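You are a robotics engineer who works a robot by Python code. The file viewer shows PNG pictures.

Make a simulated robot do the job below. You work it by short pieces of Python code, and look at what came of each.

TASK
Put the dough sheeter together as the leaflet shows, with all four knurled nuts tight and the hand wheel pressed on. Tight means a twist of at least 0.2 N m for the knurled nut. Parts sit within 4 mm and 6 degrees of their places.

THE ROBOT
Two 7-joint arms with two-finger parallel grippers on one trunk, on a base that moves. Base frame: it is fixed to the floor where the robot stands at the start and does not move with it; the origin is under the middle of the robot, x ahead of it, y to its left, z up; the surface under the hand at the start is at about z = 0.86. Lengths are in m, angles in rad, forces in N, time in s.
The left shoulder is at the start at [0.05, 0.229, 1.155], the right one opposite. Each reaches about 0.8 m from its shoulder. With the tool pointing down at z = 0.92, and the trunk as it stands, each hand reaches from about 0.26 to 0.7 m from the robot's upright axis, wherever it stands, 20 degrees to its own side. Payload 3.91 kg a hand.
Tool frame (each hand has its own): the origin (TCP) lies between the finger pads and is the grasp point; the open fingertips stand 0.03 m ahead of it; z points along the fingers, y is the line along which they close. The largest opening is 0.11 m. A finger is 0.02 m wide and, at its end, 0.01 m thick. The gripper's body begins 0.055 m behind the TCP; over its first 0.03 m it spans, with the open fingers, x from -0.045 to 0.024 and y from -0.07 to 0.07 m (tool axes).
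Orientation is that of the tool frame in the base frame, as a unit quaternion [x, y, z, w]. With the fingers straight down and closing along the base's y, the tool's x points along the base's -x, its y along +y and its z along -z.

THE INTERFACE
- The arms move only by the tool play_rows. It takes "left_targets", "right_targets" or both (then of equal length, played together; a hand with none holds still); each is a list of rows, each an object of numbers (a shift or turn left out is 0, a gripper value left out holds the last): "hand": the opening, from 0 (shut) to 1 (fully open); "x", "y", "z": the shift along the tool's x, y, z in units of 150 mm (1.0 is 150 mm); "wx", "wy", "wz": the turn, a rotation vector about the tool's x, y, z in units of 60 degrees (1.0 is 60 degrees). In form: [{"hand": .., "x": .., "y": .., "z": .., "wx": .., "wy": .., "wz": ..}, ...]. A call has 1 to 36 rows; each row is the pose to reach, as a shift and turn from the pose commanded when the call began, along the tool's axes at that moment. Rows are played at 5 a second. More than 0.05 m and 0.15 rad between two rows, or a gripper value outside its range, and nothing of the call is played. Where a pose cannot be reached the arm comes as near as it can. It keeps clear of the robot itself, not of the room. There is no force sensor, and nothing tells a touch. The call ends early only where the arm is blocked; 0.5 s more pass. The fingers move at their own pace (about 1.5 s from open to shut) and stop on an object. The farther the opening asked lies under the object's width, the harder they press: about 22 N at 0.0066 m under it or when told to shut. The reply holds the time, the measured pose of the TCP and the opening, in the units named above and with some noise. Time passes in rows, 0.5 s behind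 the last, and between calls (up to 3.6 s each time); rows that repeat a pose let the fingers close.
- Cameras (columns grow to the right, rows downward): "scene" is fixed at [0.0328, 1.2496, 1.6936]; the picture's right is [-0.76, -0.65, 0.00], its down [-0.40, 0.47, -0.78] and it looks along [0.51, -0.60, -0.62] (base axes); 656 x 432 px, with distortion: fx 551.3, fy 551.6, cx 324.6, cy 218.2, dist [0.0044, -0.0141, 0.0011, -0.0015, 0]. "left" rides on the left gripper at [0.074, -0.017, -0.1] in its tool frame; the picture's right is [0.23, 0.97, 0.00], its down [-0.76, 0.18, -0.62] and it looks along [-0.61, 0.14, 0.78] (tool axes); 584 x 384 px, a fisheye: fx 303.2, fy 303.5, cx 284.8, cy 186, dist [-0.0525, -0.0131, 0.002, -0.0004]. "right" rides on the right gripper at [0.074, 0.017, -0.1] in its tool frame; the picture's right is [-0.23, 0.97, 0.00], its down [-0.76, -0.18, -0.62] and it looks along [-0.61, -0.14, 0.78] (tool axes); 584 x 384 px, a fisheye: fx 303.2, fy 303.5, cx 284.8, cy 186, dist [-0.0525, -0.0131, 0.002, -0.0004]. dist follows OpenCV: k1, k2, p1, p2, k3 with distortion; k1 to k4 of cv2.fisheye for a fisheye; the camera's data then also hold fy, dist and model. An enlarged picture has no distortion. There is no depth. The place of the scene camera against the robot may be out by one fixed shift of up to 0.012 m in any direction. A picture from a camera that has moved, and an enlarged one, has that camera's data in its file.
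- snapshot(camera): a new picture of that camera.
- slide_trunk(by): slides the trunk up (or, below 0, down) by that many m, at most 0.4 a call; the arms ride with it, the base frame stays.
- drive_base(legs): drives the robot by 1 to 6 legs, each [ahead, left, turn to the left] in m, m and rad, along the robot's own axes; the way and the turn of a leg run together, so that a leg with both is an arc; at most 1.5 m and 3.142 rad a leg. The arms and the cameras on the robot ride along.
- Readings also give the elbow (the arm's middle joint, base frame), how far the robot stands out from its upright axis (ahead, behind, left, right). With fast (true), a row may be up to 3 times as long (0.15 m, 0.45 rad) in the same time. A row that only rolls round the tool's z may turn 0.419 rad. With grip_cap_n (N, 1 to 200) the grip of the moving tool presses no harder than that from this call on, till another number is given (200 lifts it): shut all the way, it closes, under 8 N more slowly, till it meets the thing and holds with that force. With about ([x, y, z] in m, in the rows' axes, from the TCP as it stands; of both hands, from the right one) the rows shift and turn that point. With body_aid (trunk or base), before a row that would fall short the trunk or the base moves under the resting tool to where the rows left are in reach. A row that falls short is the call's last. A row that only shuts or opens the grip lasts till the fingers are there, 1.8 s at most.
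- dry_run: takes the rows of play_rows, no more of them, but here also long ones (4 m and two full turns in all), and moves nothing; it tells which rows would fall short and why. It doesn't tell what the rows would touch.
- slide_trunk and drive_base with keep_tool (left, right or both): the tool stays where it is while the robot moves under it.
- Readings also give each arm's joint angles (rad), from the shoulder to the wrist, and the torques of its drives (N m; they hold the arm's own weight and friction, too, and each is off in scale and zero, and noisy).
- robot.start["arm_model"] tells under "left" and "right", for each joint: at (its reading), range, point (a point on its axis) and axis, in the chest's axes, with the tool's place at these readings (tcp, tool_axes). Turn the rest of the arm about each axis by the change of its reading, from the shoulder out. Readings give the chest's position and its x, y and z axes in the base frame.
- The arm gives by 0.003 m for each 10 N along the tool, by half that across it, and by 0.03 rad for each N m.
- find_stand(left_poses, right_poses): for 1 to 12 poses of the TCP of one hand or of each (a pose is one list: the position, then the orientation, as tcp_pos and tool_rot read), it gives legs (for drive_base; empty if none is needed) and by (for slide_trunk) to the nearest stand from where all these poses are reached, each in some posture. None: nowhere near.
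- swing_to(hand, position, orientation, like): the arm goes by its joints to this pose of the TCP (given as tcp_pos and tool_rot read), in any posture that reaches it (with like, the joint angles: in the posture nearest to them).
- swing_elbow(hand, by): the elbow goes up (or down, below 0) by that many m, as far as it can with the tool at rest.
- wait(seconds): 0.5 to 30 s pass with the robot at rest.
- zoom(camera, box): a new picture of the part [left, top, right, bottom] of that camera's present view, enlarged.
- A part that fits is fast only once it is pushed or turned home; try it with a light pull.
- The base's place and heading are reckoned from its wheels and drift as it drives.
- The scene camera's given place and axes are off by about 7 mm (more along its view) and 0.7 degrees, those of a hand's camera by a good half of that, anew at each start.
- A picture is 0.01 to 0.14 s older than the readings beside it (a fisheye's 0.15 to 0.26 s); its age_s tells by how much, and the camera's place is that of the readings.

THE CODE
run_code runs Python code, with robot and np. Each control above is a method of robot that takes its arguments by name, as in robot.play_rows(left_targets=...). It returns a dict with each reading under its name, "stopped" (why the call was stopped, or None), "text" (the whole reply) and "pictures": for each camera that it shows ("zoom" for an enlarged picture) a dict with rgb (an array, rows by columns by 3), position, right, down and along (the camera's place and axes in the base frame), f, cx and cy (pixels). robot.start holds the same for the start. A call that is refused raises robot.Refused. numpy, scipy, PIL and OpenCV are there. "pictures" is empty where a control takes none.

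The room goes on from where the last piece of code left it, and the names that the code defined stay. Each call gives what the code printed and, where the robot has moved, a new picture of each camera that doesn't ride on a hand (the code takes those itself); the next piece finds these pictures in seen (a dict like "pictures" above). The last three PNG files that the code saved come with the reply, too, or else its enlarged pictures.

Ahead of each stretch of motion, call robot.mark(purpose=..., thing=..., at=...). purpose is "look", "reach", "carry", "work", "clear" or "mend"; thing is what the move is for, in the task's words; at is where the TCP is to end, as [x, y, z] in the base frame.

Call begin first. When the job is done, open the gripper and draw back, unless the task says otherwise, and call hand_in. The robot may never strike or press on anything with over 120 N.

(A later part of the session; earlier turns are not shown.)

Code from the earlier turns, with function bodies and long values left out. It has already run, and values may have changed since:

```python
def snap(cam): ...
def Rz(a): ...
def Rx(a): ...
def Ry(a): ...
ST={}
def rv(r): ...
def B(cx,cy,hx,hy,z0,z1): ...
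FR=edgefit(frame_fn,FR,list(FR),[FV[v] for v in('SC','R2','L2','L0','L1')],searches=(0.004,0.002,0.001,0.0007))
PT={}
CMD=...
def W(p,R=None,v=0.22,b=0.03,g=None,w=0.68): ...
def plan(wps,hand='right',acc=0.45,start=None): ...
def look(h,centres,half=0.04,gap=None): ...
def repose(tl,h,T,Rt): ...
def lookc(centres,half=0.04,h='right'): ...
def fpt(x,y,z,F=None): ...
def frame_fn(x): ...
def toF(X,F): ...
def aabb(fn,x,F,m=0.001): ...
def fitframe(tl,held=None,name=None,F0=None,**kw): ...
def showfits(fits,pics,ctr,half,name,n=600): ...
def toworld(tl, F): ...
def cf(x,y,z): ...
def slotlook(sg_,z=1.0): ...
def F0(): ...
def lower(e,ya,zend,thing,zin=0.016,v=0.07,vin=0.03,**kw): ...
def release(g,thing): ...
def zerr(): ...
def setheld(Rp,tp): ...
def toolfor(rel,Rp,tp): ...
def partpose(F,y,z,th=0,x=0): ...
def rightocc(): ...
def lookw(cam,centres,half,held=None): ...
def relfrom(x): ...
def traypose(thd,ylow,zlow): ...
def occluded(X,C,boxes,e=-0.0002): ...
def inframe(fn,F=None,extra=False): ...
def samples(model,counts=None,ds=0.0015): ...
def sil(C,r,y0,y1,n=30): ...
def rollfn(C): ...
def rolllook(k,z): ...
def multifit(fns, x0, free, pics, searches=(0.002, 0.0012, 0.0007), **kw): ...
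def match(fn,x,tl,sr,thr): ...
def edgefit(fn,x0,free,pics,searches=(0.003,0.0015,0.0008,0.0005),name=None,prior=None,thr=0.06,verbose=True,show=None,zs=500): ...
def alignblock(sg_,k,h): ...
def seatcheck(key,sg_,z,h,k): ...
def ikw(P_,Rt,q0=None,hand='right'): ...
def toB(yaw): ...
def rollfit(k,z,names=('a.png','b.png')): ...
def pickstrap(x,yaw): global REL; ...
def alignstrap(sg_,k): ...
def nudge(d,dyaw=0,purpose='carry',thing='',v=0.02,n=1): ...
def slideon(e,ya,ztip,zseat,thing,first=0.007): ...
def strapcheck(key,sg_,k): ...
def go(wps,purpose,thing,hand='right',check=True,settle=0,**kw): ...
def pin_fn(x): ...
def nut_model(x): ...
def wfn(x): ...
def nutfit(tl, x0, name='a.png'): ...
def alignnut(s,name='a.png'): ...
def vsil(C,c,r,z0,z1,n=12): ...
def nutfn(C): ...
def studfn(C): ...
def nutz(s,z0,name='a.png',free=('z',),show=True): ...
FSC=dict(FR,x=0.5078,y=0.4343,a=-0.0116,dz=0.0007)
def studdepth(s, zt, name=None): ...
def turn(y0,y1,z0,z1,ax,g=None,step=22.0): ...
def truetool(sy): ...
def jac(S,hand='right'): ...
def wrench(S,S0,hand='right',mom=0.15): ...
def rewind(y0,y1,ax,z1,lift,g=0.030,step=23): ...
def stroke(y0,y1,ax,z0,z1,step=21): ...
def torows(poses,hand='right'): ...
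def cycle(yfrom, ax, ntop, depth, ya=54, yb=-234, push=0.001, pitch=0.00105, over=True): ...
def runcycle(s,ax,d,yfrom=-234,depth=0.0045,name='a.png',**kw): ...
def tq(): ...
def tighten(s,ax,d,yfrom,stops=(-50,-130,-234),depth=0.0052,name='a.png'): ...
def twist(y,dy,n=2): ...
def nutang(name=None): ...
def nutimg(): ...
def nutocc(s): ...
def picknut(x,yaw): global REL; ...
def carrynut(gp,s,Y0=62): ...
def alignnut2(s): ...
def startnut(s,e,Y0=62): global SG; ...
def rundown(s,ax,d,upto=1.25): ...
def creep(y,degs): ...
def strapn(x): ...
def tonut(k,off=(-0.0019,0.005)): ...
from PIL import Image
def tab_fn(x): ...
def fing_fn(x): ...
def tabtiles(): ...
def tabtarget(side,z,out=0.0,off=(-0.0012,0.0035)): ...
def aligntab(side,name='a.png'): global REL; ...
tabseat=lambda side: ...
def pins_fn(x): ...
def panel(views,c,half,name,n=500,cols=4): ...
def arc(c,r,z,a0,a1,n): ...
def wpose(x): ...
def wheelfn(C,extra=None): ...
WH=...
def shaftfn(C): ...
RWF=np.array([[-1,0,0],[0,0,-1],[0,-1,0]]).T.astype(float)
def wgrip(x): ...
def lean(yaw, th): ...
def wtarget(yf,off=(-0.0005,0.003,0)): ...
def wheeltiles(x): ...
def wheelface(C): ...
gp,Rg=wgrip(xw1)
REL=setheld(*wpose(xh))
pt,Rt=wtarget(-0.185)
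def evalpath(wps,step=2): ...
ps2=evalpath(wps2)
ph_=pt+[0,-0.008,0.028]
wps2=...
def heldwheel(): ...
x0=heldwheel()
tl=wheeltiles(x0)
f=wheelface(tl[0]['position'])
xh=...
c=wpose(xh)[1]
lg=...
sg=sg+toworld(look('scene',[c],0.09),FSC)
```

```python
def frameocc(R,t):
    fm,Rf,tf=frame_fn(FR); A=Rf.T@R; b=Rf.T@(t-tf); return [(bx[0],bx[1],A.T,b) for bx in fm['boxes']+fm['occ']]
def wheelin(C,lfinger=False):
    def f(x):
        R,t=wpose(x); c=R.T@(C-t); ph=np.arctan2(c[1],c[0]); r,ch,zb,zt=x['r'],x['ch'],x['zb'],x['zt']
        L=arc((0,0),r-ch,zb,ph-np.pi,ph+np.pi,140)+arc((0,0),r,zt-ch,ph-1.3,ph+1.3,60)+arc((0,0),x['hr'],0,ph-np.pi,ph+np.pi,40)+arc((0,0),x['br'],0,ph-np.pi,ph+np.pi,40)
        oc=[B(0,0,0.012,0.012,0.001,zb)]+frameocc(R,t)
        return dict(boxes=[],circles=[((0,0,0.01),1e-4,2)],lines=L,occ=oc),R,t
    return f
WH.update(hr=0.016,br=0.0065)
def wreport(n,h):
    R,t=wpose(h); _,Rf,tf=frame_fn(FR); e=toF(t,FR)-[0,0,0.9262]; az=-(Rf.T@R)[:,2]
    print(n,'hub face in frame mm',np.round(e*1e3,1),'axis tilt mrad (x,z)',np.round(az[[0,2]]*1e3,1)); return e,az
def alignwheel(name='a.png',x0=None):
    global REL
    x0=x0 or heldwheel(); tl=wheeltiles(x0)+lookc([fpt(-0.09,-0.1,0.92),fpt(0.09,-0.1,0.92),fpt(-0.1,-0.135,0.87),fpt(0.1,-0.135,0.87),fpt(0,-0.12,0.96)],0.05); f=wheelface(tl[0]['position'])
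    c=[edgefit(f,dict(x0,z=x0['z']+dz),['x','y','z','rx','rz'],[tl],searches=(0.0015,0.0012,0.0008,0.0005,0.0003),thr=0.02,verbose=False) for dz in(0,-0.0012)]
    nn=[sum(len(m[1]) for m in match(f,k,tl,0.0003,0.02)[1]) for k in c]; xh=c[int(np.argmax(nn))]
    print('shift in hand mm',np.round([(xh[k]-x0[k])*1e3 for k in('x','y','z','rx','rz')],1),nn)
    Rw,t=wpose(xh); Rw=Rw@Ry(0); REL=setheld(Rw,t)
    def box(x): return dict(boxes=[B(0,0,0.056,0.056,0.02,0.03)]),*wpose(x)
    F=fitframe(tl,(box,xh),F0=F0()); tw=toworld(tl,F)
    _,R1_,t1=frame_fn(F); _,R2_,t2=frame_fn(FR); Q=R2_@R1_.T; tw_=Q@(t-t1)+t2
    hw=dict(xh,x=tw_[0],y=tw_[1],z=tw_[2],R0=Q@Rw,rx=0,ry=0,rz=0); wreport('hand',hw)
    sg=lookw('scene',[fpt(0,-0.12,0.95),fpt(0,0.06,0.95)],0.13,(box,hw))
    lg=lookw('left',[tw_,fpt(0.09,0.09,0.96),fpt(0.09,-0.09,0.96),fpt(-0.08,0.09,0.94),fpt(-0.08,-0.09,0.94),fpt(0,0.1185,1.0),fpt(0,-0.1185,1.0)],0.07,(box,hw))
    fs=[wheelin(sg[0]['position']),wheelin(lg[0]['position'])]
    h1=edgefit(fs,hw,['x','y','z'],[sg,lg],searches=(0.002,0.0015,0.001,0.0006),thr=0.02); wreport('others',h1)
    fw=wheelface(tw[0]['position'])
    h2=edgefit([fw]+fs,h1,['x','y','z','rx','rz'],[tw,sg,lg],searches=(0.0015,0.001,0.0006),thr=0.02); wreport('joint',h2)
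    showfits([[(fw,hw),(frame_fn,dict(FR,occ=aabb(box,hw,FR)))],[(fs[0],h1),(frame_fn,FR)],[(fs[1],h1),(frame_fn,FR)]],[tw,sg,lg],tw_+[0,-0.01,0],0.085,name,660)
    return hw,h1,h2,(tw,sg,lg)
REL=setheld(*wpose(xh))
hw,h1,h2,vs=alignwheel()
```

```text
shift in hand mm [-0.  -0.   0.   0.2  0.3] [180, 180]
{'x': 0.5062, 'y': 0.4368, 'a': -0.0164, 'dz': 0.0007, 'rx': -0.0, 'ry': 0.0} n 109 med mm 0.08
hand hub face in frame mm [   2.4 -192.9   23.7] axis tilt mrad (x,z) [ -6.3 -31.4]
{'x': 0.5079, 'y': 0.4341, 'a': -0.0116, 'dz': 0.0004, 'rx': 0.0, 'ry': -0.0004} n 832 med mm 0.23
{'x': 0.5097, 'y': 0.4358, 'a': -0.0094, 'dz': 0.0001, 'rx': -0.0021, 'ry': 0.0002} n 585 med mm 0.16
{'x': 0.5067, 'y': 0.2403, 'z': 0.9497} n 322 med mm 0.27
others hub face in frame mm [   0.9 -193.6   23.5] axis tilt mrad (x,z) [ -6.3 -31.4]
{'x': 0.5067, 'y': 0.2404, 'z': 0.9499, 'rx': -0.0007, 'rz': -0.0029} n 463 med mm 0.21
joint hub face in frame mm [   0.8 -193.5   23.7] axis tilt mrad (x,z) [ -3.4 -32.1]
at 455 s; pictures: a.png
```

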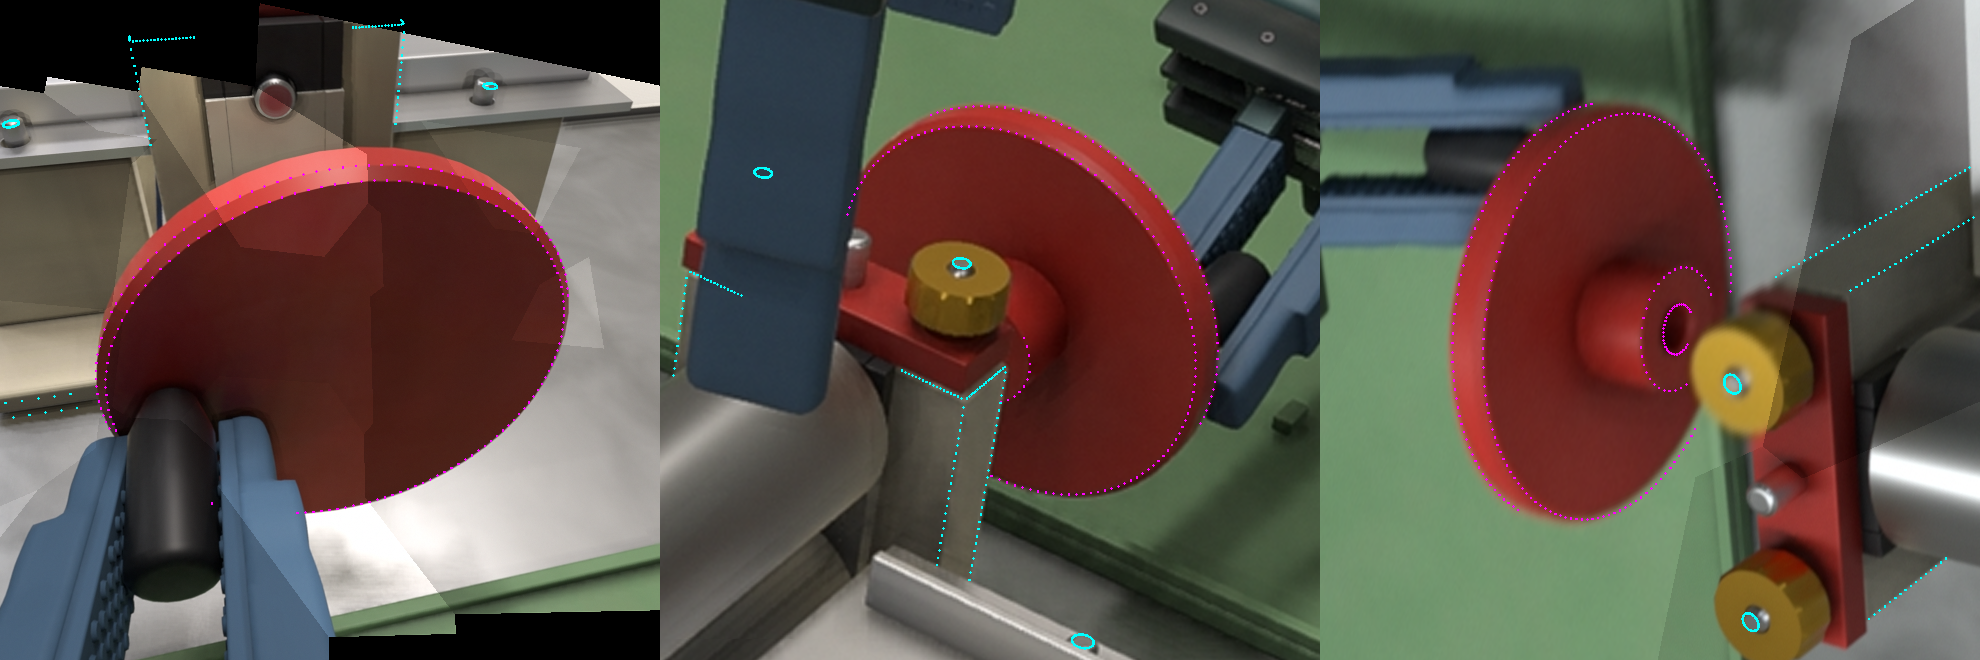

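```python
def wmove(d,Rc=np.eye(3)):
    p0,R0_,_=CMD['right']; hub=p0+R0_@REL[1]; Rn=Rc@R0_; return hub+Rz(FR['a'])@np.array(d)-Rn@REL[1],Rn
pn,Rn=wmove([-0.0010,0.0158,-0.0235],Ry(-0.035)@Rx(0.0315)@Rz(-0.004))
go([W(pn+[0,-0.006,0.003],Rn,v=0.05,b=0.004),W(pn,v=0.03)],'carry','hand wheel',settle=1)
hw,h1,h2,vs=alignwheel()
```

```text
t 456.8 tcp [0.4635 0.1964 0.9269] err mm [-0.2  0.5 -0.5] mrad [ 5.2  2.5 -3.1] gap 0.0174 q [0.592, 1.344, -1.51, 2.073, -0.045, 0.332, -2.421] tau [6.64, 7.15, 4.08, 4.77, 0.35, 1.08, -0.15] cz 1.2612 stopped None
shift in hand mm [-0.   0.   0.1  8.6  0.7] [179, 179]
{'x': 0.5073, 'y': 0.4393, 'a': -0.0125, 'dz': 0.0004, 'rx': 0.0, 'ry': 0.0} n 113 med mm 0.10
hand hub face in frame mm [  -0.5 -179.5    0.7] axis tilt mrad (x,z) [0.9 9.1]
{'x': 0.5078, 'y': 0.4342, 'a': -0.0117, 'dz': 0.0005, 'rx': -0.0001, 'ry': -0.0002} n 836 med mm 0.25
{'x': 0.5095, 'y': 0.4358, 'a': -0.0096, 'dz': -0.0006, 'rx': -0.0027, 'ry': 0.0004} n 593 med mm 0.15
{'x': 0.5051, 'y': 0.2557, 'z': 0.9261} n 268 med mm 0.20
others hub face in frame mm [  -0.9 -178.1   -0.1] axis tilt mrad (x,z) [0.9 9.1]
{'x': 0.5053, 'y': 0.2552, 'z': 0.9258, 'rx': -0.0088, 'rz': 0.0008} n 423 med mm 0.12
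joint hub face in frame mm [  -0.7 -178.7   -0.4] axis tilt mrad (x,z) [0.1 0.3]
at 457 s; pictures: scene, a.png
```

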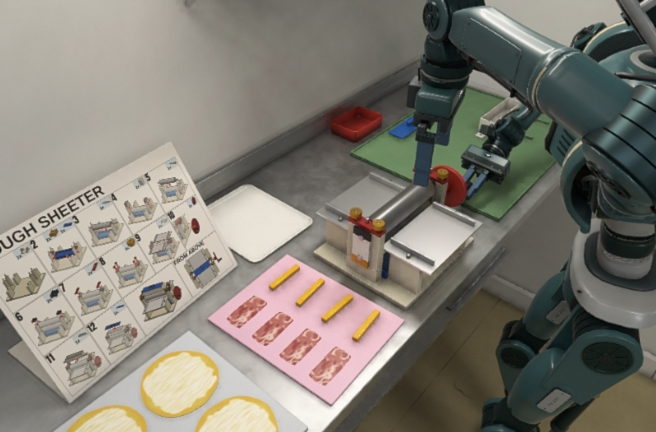

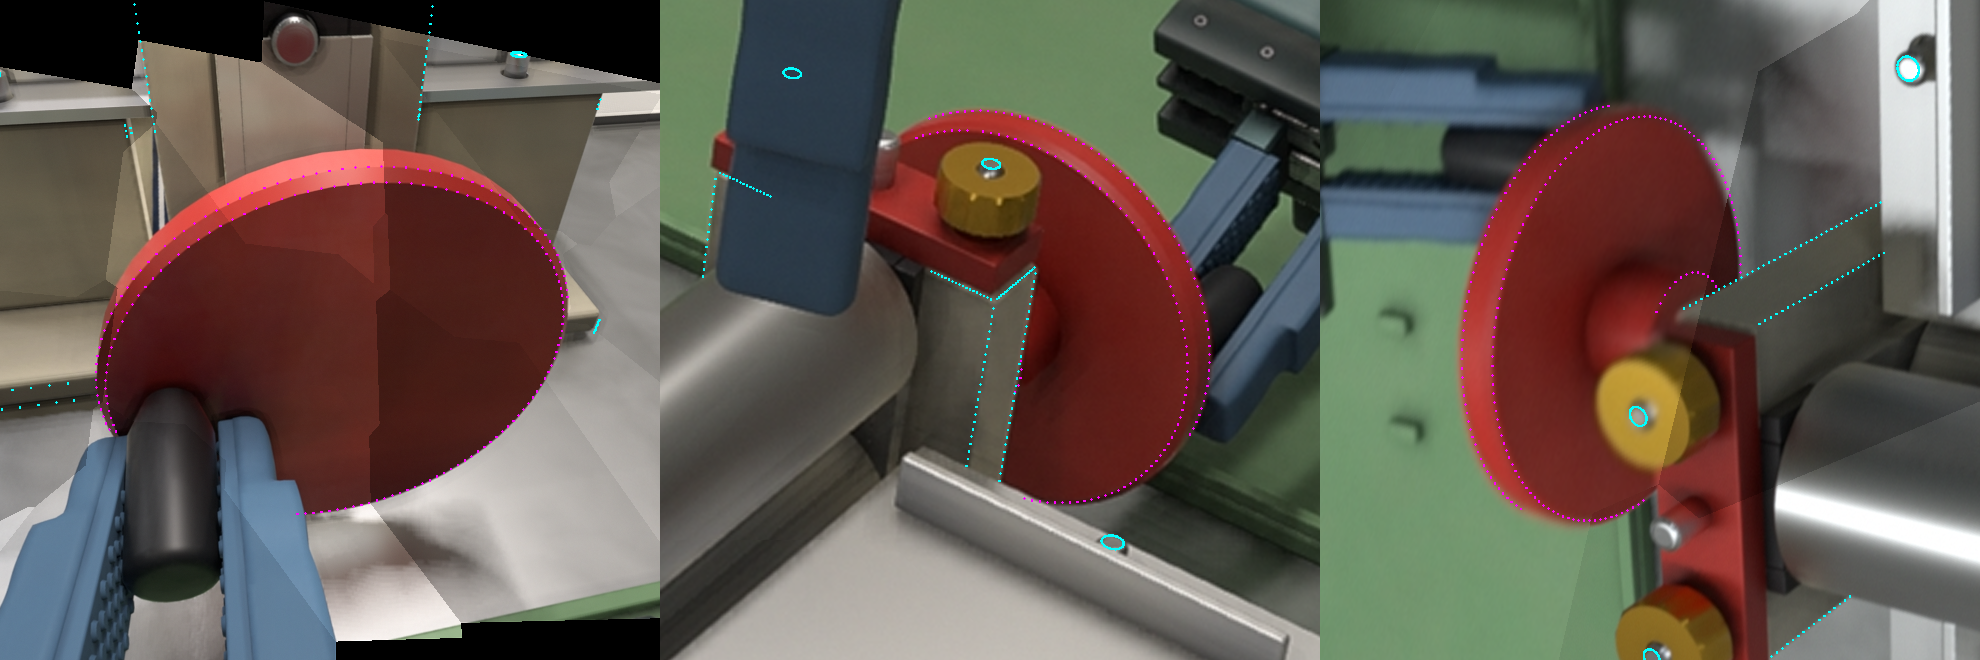

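```python
S0=dict(ST)
pa,Rn=wmove([0.0007,0.003,0.0001]); pn,_=wmove([0.0007,0.0115,0.0001])
go([W(pa,v=0.02,b=0.001),W(pn,v=0.018)],'work','hand wheel')
print('wrench',np.round(wrench(ST,S0),2))
hw,h1,h2,vs=alignwheel()
```

```text
t 457.8 tcp [0.4647 0.2085 0.9279] err mm [0.1 1.1 0.4] mrad [ 4.4  4.1 -0.4] gap 0.0174 q [0.616, 1.314, -1.522, 2.077, -0.07, 0.298, -2.388] tau [6.94, 6.41, 4.35, 4.11, 0.44, 0.84, -0.16] cz 1.2611 stopped None
wrench [ 1.84  2.35 -1.72  0.06  0.01  0.03]
shift in hand mm [-0.2  0.1 -0.1 -1.7  2.4] [179, 179]
{'x': 0.5091, 'y': 0.4381, 'a': -0.0286, 'dz': -0.0001, 'rx': -0.0, 'ry': 0.0001} n 149 med mm 0.09
hand hub face in frame mm [   0.9 -166.7    1.2] axis tilt mrad (x,z) [-17.6   7.4]
{'x': 0.5078, 'y': 0.4341, 'a': -0.0116, 'dz': 0.0005, 'rx': -0.0, 'ry': -0.0002} n 834 med mm 0.26
{'x': 0.5059, 'y': 0.4361, 'a': -0.0129, 'dz': 0.0033, 'rx': 0.0002, 'ry': -0.0001} n 302 med mm 0.21
{'x': 0.5079, 'y': 0.2635, 'z': 0.9241} n 180 med mm 0.13
others hub face in frame mm [   1.7 -170.4   -2.1] axis tilt mrad (x,z) [-17.6   7.4]
{'x': 0.5078, 'y': 0.2636, 'z': 0.9242, 'rx': 0.0004, 'rz': 0.0035} n 297 med mm 0.13
joint hub face in frame mm [   1.7 -170.2   -2. ] axis tilt mrad (x,z) [-21.1   7.8]
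at 458 s; pictures: scene, a.png
```

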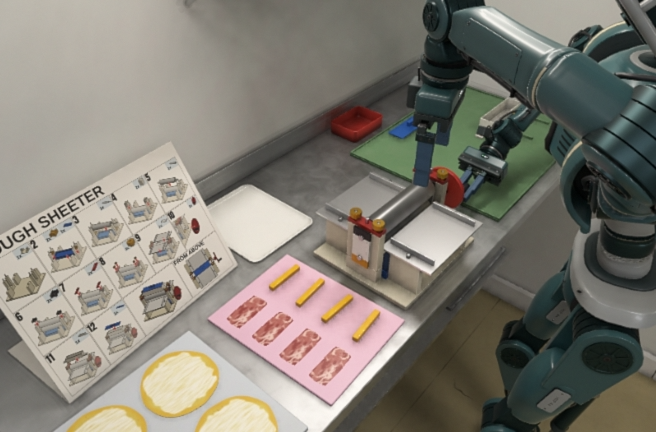

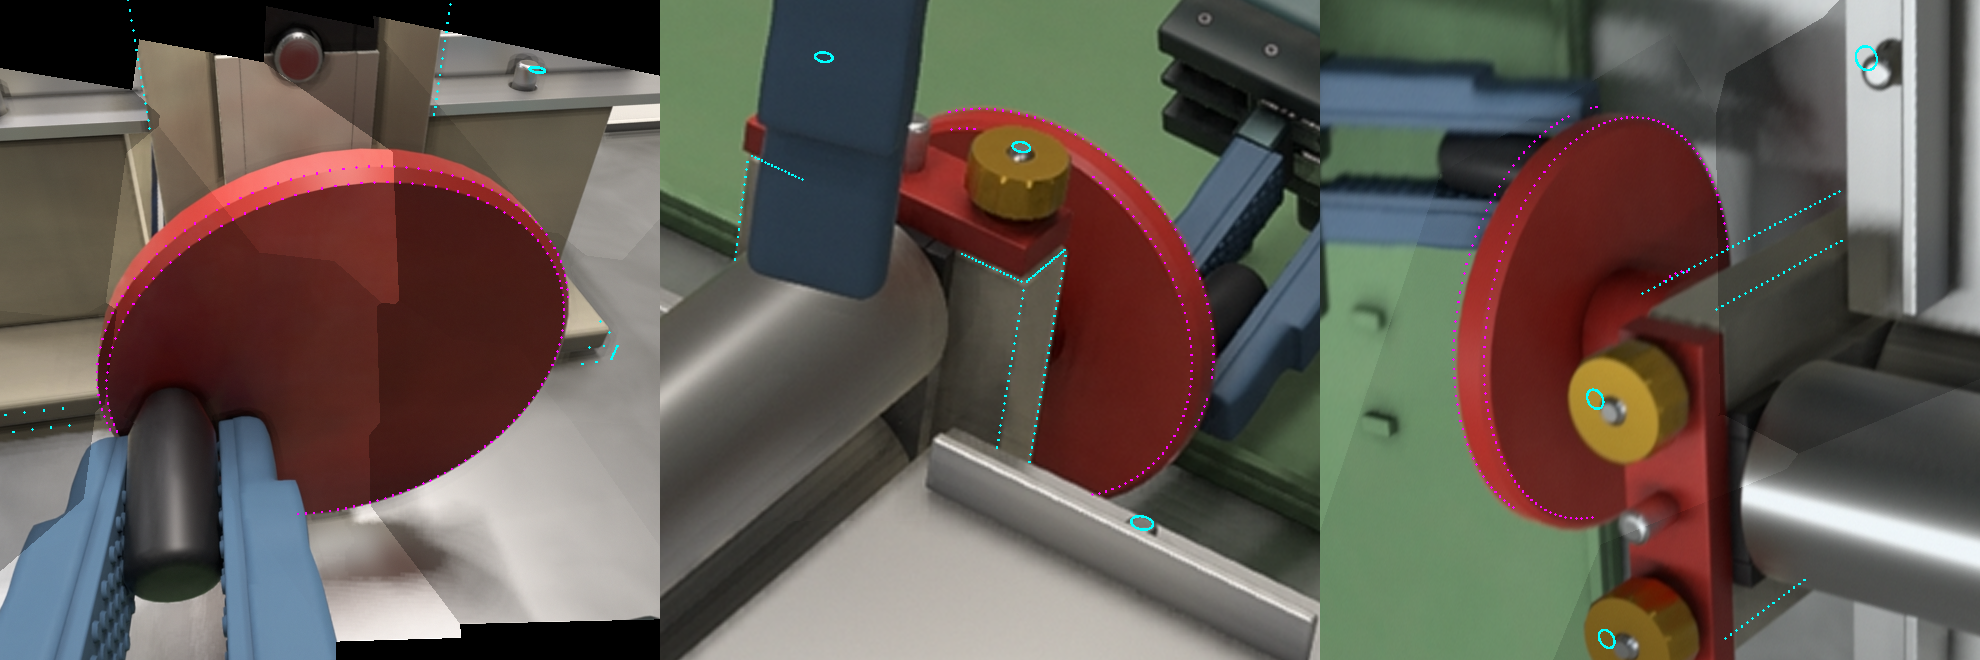

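```python
FLC=dict(FR,x=0.5096,y=0.4358,a=-0.0095,dz=-0.0003,rx=-0.0024,ry=0.0004)
FSC2=dict(FR,x=0.5078,y=0.4341,a=-0.0116,dz=0.0005,rx=0,ry=-0.0002)
def wheelpos(name='a.png',x0=None):
    # the wheel and the frame as the two resting cameras see them, with their usual corrections
    x0=x0 or heldwheel(); x0=dict(x0,y=x0['y']-0.003,x=x0['x']+0.0005); c=wpose(x0)[1]
    sg=look('scene',[fpt(0,-0.12,0.95),fpt(0,0.06,0.95)],0.13); lg=repose(look('left',[c+[0,-0.02,0],fpt(0.09,0.09,0.96),fpt(0.09,-0.09,0.96),fpt(-0.08,0.09,0.94),fpt(-0.08,-0.09,0.94),fpt(0,0.1185,1.0),fpt(0,-0.1185,1.0)],0.07),'left',*LPOSE) if 'LPOSE' in globals() else look('left',[c+[0,-0.02,0],fpt(0.09,0.09,0.96),fpt(0.09,-0.09,0.96),fpt(-0.08,0.09,0.94),fpt(-0.08,-0.09,0.94),fpt(0,0.1185,1.0),fpt(0,-0.1185,1.0)],0.07)
    for p in sg+lg: p['occ']=rightocc()
    Fs=fitframe(sg,F0=FSC2,searches=(0.002,0.0015,0.0008,0.0006)); Fl=fitframe(lg,F0=FLC,searches=(0.002,0.0015,0.0008,0.0006))
    sg=toworld(sg,Fs); lg=toworld(lg,Fl); fs=[wheelin(sg[0]['position']),wheelin(lg[0]['position'])]
    c=[edgefit(fs,dict(x0,y=x0['y']+dy),['x','y','z','rx','rz'],[sg,lg],searches=(0.002,0.0015,0.001,0.0006),thr=0.02,prior=dict(rx=0.01,rz=0.01),verbose=False) for dy in(0,-0.002,-0.004,0.002)]
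    nn=[sum(len(m[1]) for f_,v in zip(fs,(sg,lg)) for m in match(f_,k,v,0.0004,0.04)[1]) for k in c]; h=c[int(np.argmax(nn))]; print(nn); e,az=wreport('wheel',h)
    showfits([[(fs[0],h),(frame_fn,FR)],[(fs[1],h),(frame_fn,FR)]],[sg,lg],wpose(h)[1]+[0,-0.01,0],0.075,name,700); return h,e
print('LPOSE' in globals())
pn,Rn=wmove([0,0.010,0])
go([W(pn,v=0.018)],'work','hand wheel')
print('wrench',np.round(wrench(ST,S0),2))
h,e=wheelpos()
```

```text
False
t 458.7 tcp [0.4654 0.2179 0.9271] err mm [ 0.7  0.5 -0.4] mrad [ 0.1  2.2 -0.1] gap 0.0174 q [0.63, 1.29, -1.531, 2.082, -0.082, 0.269, -2.37] tau [7.21, 5.75, 4.36, 4.79, 0.38, 0.79, -0.14] cz 1.2611 stopped None
wrench [ 1.65  4.84 -2.43 -0.03 -0.   -0.02]
{'x': 0.5078, 'y': 0.4342, 'a': -0.0116, 'dz': 0.0005, 'rx': -0.0001, 'ry': -0.0004} n 839 med mm 0.26
{'x': 0.5096, 'y': 0.4358, 'a': -0.0095, 'dz': -0.0006, 'rx': -0.0026, 'ry': 0.0005} n 618 med mm 0.15
[130, 174, 167, 134]
wheel hub face in frame mm [   1.4 -160.8   -1.8] axis tilt mrad (x,z) [0.2 5.2]
at 459 s; pictures: scene, a.png
```

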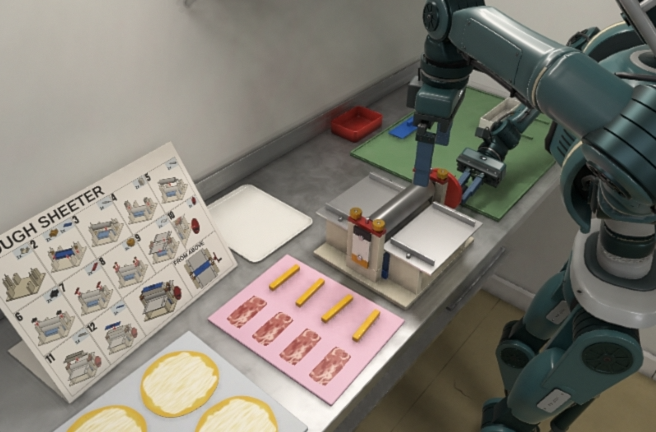

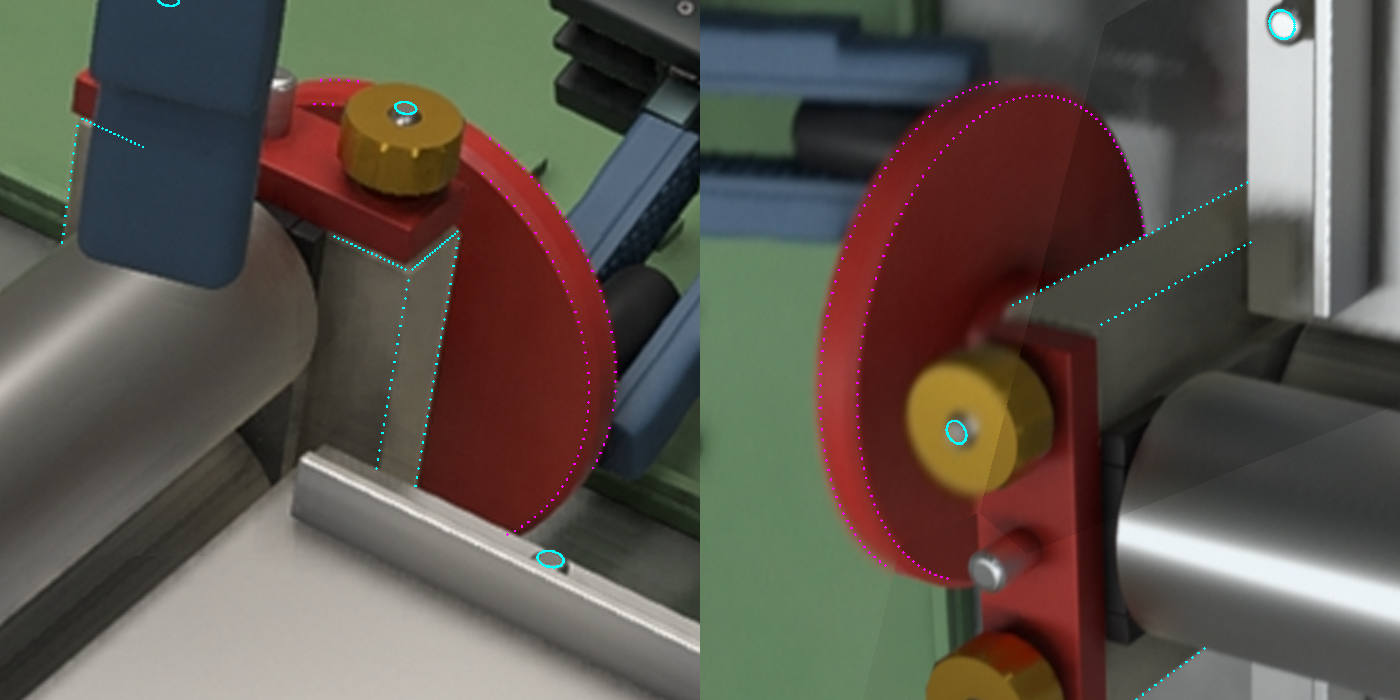

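```python
S1=dict(ST)
pn,Rn=wmove([0,0.0055,0])
go([W(pn,v=0.014)],'work','hand wheel')
print('wrench',np.round(wrench(ST,S0),2),np.round(wrench(ST,S1),2))
def wheely(name='a.png'):
    x0=heldwheel(); tl=wheeltiles(x0); f=wheelface(tl[0]['position'])
    xh=edgefit(f,x0,['x','y','z','rx','rz'],[tl],searches=(0.002,0.0012,0.0008,0.0005,0.0003),thr=0.02,verbose=False)
    print('shift in hand mm',np.round([(xh[k]-x0[k])*1e3 for k in('x','y','z','rx','rz')],1),'commanded y %.1f'%(toF(wpose(x0)[1]-[0,0.0038,0],FR)[1]*1e3))
    return wheelseen(toF(wpose(xh)[1]-[0,0.0038,0],FR)[1],name)
def wheelseen(y0,name='a.png'):
    c=fpt(0,y0,0.9262)
    sg=look('scene',[fpt(0,-0.12,0.95),fpt(0,0.06,0.95)],0.13); lg=look('left',[c+[0,-0.02,0],fpt(0.09,0.09,0.96),fpt(0.09,-0.09,0.96),fpt(-0.08,0.09,0.94),fpt(-0.08,-0.09,0.94),fpt(0,0.1185,1.0),fpt(0,-0.1185,1.0)],0.07)
    for p in sg+lg: p['occ']=rightocc()
    Fs=fitframe(sg,F0=FSC2,searches=(0.003,0.0015,0.0008,0.0006)); Fl=fitframe(lg,F0=FLC,searches=(0.002,0.0015,0.0008,0.0006))
    sg=toworld(sg,Fs); lg=toworld(lg,Fl); fs=[wheelin(sg[0]['position']),wheelin(lg[0]['position'])]; out=[]
    for f_,v in zip(fs,(sg,lg)):
        x0=dict(WH,x=c[0],y=c[1],z=0.9262,a=0,R0=Rz(FR['a'])@RWF,rx=0,ry=0,rz=0)
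        cs=[edgefit(f_,dict(x0,y=c[1]+dy),['y'],[v],searches=(0.0015,0.001,0.0006),thr=0.02,verbose=False) for dy in(0,-0.002,-0.004,0.002)]
        nn=[sum(len(m[1]) for m in match(f_,k,v,0.0004,0.04)[1]) for k in cs]; out.append(cs[int(np.argmax(nn))])
    print('hub face y in frame mm (scene, left)',[round(toF(wpose(h)[1],FR)[1]*1e3,1) for h in out])
    showfits([[(fs[0],out[0]),(frame_fn,FR)],[(fs[1],out[1]),(frame_fn,FR)]],[sg,lg],c+[0,-0.01,0.01],0.075,name,600); return out
out=wheely()
```

```text
t 459.8 tcp [0.4635 0.2232 0.9292] err mm [-1.2  0.3  1.7] mrad [3.2 1.4 1.2] gap 0.0174 q [0.637, 1.276, -1.534, 2.086, -0.089, 0.251, -2.361] tau [6.36, 4.93, 4.67, 4.49, 0.5, 0.85, -0.13] cz 1.2612 stopped None
wrench [ 1.76  6.48 -3.25  0.09  0.01 -0.06] [ 0.15  1.59 -0.86  0.11  0.01 -0.02]
shift in hand mm [-0.2  0.1 -0.3 -3.8  2.5] commanded y -150.8
{'x': 0.5078, 'y': 0.4342, 'a': -0.0115, 'dz': 0.0005, 'rx': -0.0, 'ry': -0.0004} n 837 med mm 0.26
{'x': 0.5096, 'y': 0.4361, 'a': -0.0094, 'dz': -0.0007, 'rx': -0.0028, 'ry': 0.0005} n 619 med mm 0.15
hub face y in frame mm (scene, left) [np.float64(-152.9), np.float64(-152.7)]
at 460 s; pictures: scene, a.png
```

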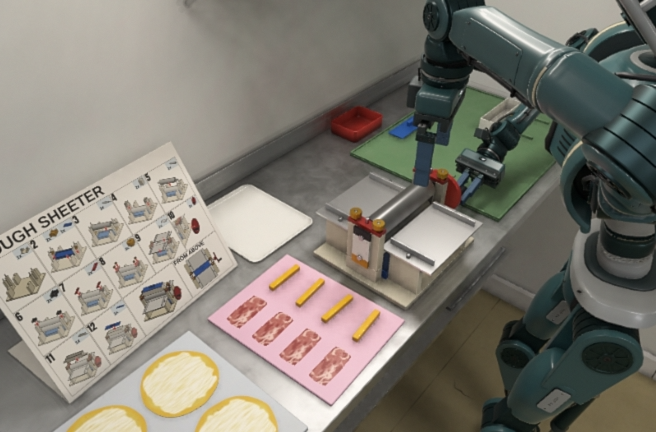

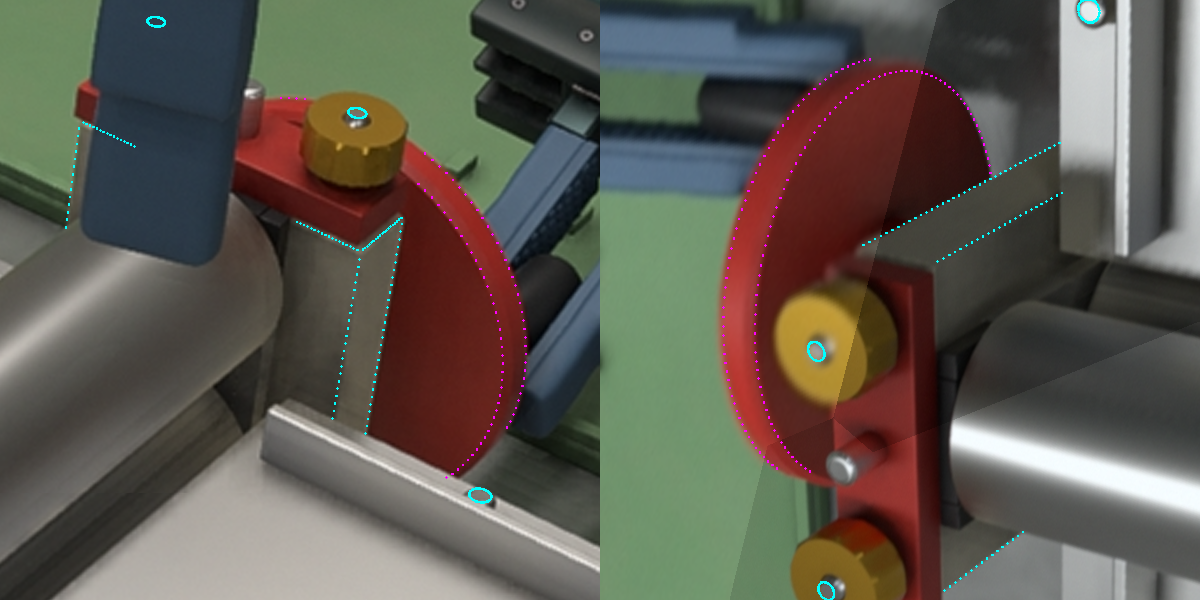

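```python
pn,Rn=wmove([0,0.004,0])
go([W(pn,v=0.012)],'work','hand wheel')
print('wrench',np.round(wrench(ST,S0),2),np.round(wrench(ST,S1),2))
out=wheely()
```

```text
t 460.4 tcp [0.4643 0.2232 0.9269] err mm [-0.5 -3.7 -0.6] mrad [ 3.1 -2.6  2. ] gap 0.0174 q [0.639, 1.272, -1.534, 2.084, -0.093, 0.246, -2.358] tau [6.72, 2.83, 4.9, 5.43, 0.58, 0.55, -0.14] cz 1.2611 stopped None
wrench [ 2.15 13.61 -5.72  0.03 -0.15 -0.41] [ 0.54  8.72 -3.35  0.05 -0.14 -0.37]
shift in hand mm [-0.  -0.  -0.3 -5.5 -0. ] commanded y -146.8
{'x': 0.5078, 'y': 0.4342, 'a': -0.0115, 'dz': 0.0005, 'rx': -0.0, 'ry': -0.0003} n 831 med mm 0.24
{'x': 0.51, 'y': 0.4356, 'a': -0.0112, 'dz': -0.0005, 'rx': -0.0025, 'ry': 0.0002} n 585 med mm 0.15
hub face y in frame mm (scene, left) [np.float64(-152.1), np.float64(-151.4)]
at 460 s; pictures: scene, a.png
```

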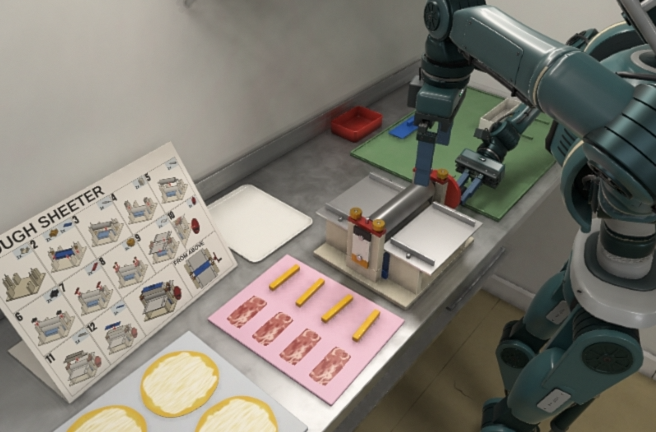

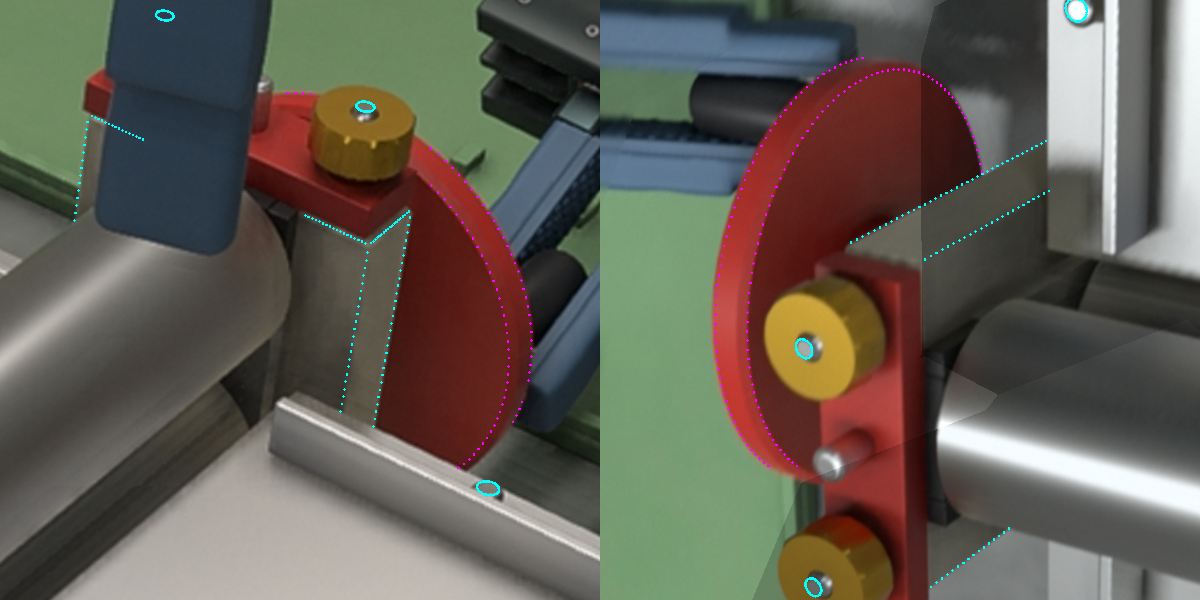

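```python
pn,Rn=wmove([0,0.004,0])
go([W(pn,v=0.010)],'work','hand wheel')
print('wrench',np.round(wrench(ST,S0),2),np.round(wrench(ST,S1),2))
out=wheely()
```

```text
t 461.1 tcp [0.4642 0.2233 0.9268] err mm [-0.6 -7.6 -0.7] mrad [ 4.3 -3.7  1.2] gap 0.0174 q [0.641, 1.271, -1.534, 2.086, -0.096, 0.243, -2.356] tau [8.03, -0.5, 5.38, 6.78, 0.5, 0.73, -0.06] cz 1.2603 stopped None
wrench [ 3.61 23.02 -8.06 -0.07  0.02 -0.15] [ 2.   18.12 -5.7  -0.05  0.03 -0.11]
shift in hand mm [-0.  -0.1 -0.3 -6.3  0.5] commanded y -142.8
{'x': 0.5078, 'y': 0.4342, 'a': -0.0115, 'dz': 0.0005, 'rx': -0.0001, 'ry': -0.0004} n 832 med mm 0.26
{'x': 0.5089, 'y': 0.4346, 'a': -0.0104, 'dz': -0.0006, 'rx': -0.0039, 'ry': -0.0015} n 465 med mm 0.18
hub face y in frame mm (scene, left) [np.float64(-140.9), np.float64(-146.5)]
at 461 s; pictures: scene, a.png
```

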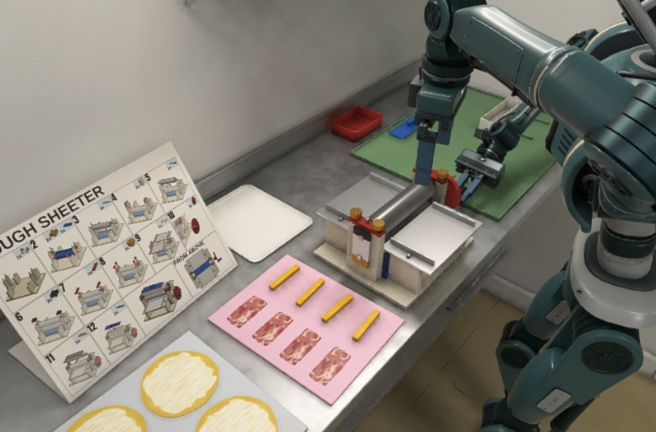

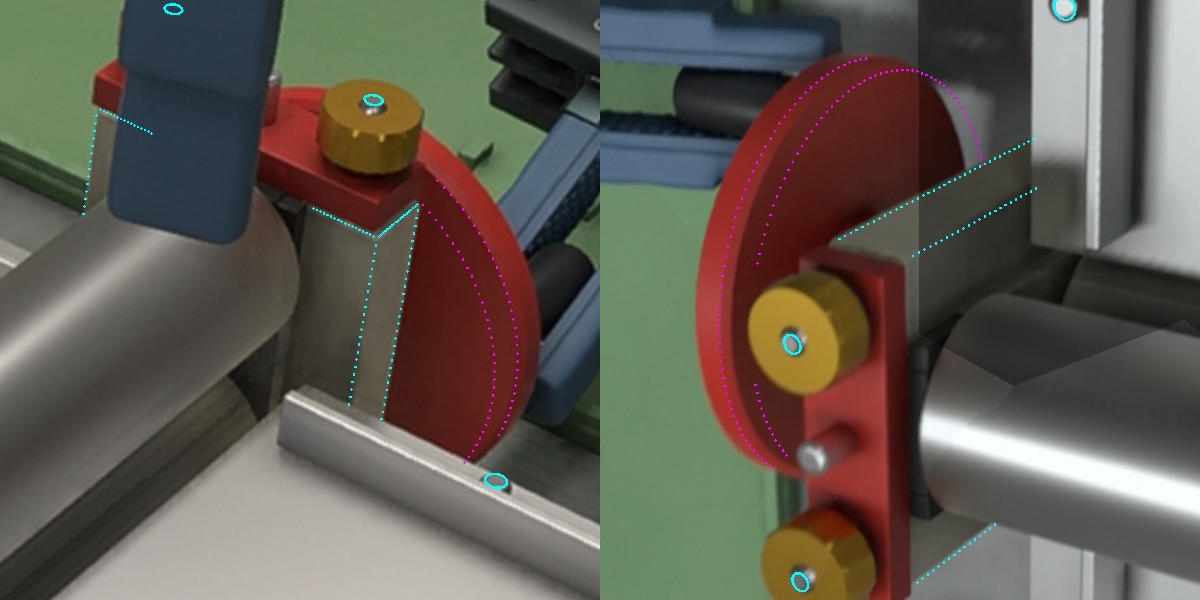

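```python
out=wheelseen(-0.151,'a.png')
pn,Rn=wmove([0,-0.0135,0])
go([W(pn,v=0.018)],'work','hand wheel',settle=1)
print('wrench',np.round(wrench(ST,S0),2),np.round(wrench(ST,S1),2))
out=wheelseen(-0.1535,'b.png')
```

```text
{'x': 0.5078, 'y': 0.4342, 'a': -0.0115, 'dz': 0.0005, 'rx': -0.0, 'ry': -0.0004} n 831 med mm 0.25
{'x': 0.5089, 'y': 0.4346, 'a': -0.0104, 'dz': -0.0007, 'rx': -0.0038, 'ry': -0.0017} n 467 med mm 0.19
hub face y in frame mm (scene, left) [np.float64(-152.0), np.float64(-152.7)]
t 462.2 tcp [0.4649 0.2202 0.9278] err mm [0.2 2.8 0.3] mrad [ 2.3 -0.9  4.7] gap 0.0174 q [0.627, 1.283, -1.524, 2.082, -0.094, 0.264, -2.361] tau [6.04, 7.44, 2.99, 3.26, 0.24, 0.65, -0.07] cz 1.2612 stopped None
wrench [ 0.67 -0.4  -3.91  0.01  0.14  0.14] [-0.96 -5.25 -1.52  0.03  0.14  0.17]
{'x': 0.5078, 'y': 0.4342, 'a': -0.0115, 'dz': 0.0005, 'rx': -0.0, 'ry': -0.0004} n 837 med mm 0.24
{'x': 0.509, 'y': 0.4352, 'a': -0.0081, 'dz': -0.0003, 'rx': -0.0021, 'ry': 0.0004} n 314 med mm 0.19
hub face y in frame mm (scene, left) [np.float64(-154.9), np.float64(-154.7)]
at 462 s; pictures: scene, a.png, b.png
```

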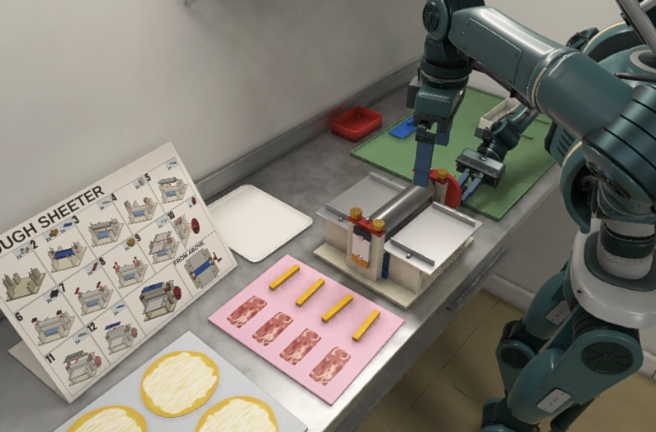

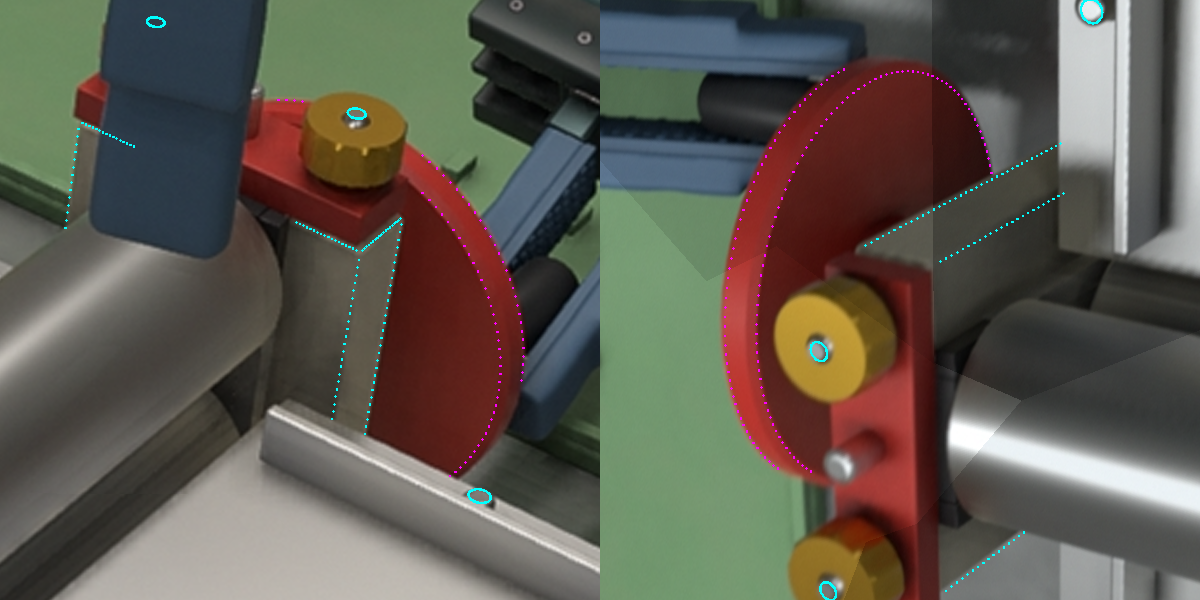

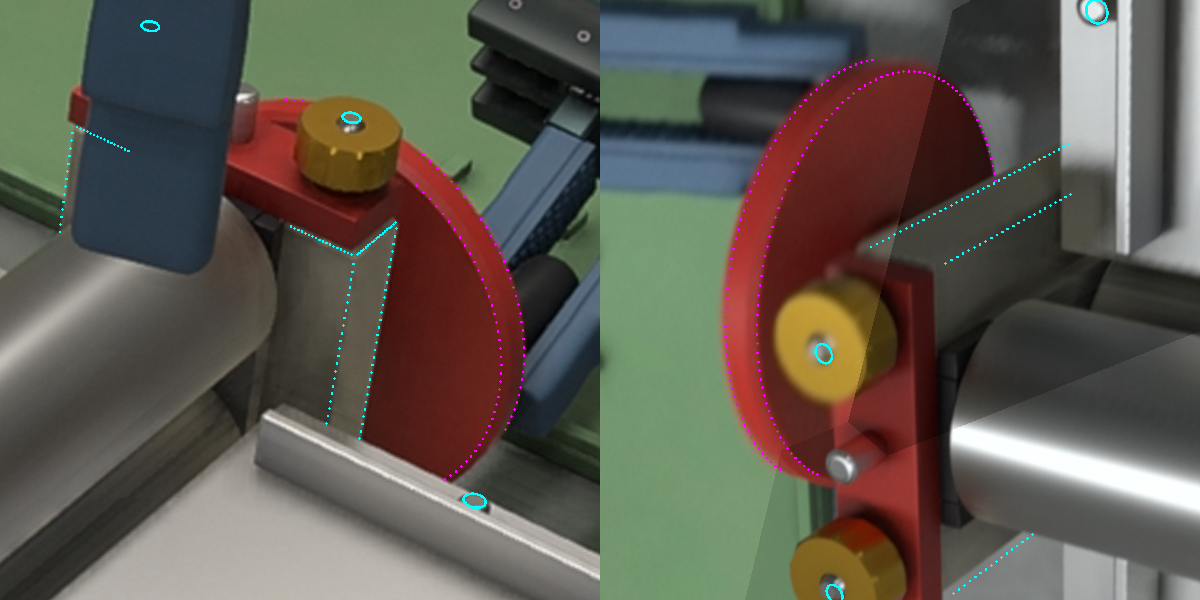

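```python
pn,Rn=wmove([0,-0.0025,0])
go([W(pn,v=0.010)],'work','hand wheel',settle=1)
print('wrench',np.round(wrench(ST,S0),2),np.round(wrench(ST,S1),2))
out=wheelseen(-0.1545,'a.png')
```

```text
t 463.1 tcp [0.4643 0.2145 0.9277] err mm [-0.3 -0.4  0.2] mrad [ 3.1 -0.2  3.5] gap 0.0174 q [0.616, 1.295, -1.517, 2.08, -0.089, 0.276, -2.368] tau [6.21, 6.88, 4.11, 4.03, 0.39, 0.54, -0.1] cz 1.2621 stopped None
wrench [ 1.1   1.99 -2.9  -0.01 -0.03 -0.19] [-0.57 -2.82 -0.47  0.01 -0.03 -0.17]
{'x': 0.5078, 'y': 0.4342, 'a': -0.0116, 'dz': 0.0005, 'rx': -0.0001, 'ry': -0.0003} n 830 med mm 0.23
{'x': 0.5093, 'y': 0.4345, 'a': -0.0102, 'dz': -0.001, 'rx': 0.0035, 'ry': 0.0001} n 326 med mm 0.18
hub face y in frame mm (scene, left) [np.float64(-160.0), np.float64(-158.6)]
at 463 s; pictures: scene, a.png
```

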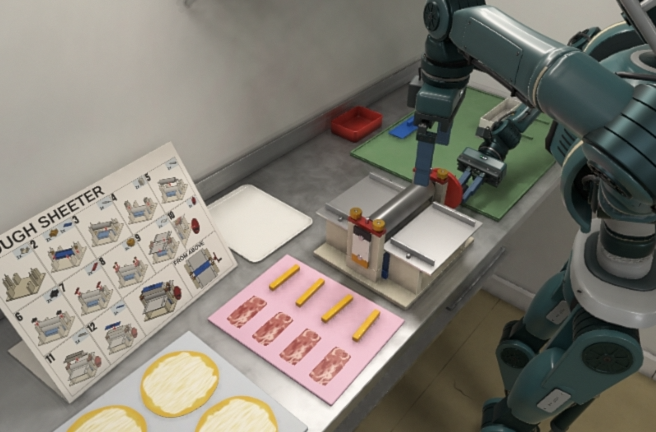

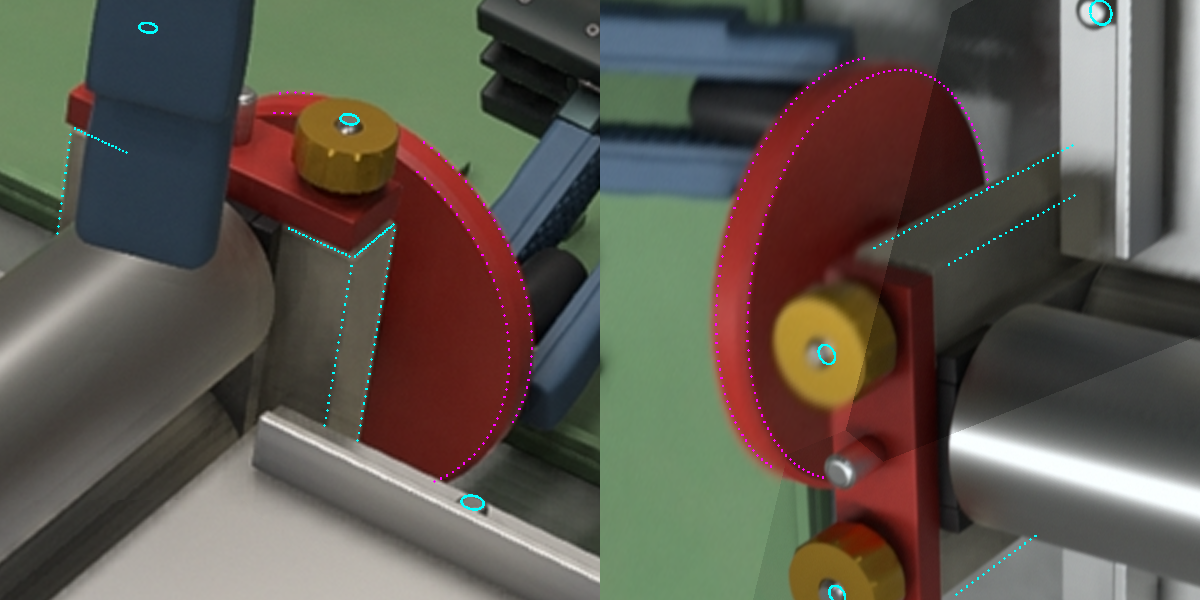

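```python
print(PT['rollL'])
sg=toworld(look('scene',[fpt(0,-0.1,0.94),fpt(0,0.11,0.94)],0.08),FSC2)
showfits([[]],[sg],fpt(-0.01,-0.10,0.95),0.035,'a.png',600); a=np.array(Image.open('a.png'))
showfits([[]],[sg],fpt(0,0.135,0.93),0.035,'a.png',600); Image.fromarray(np.hstack([a,np.array(Image.open('a.png'))])).save('a.png')
```

```text
{'x': np.float64(0.4914528226285846), 'y': np.float64(0.026979402214403658), 'a': np.float64(-0.0062272743050358886), 'z': 0.8895, 'r': 0.0248, 'l': 0.1007, 'sr': 0.0056, 'e1': np.float64(0.1366264048786898), 'e2': np.float64(0.17265759744268835)}
at 463 s; pictures: a.png
```

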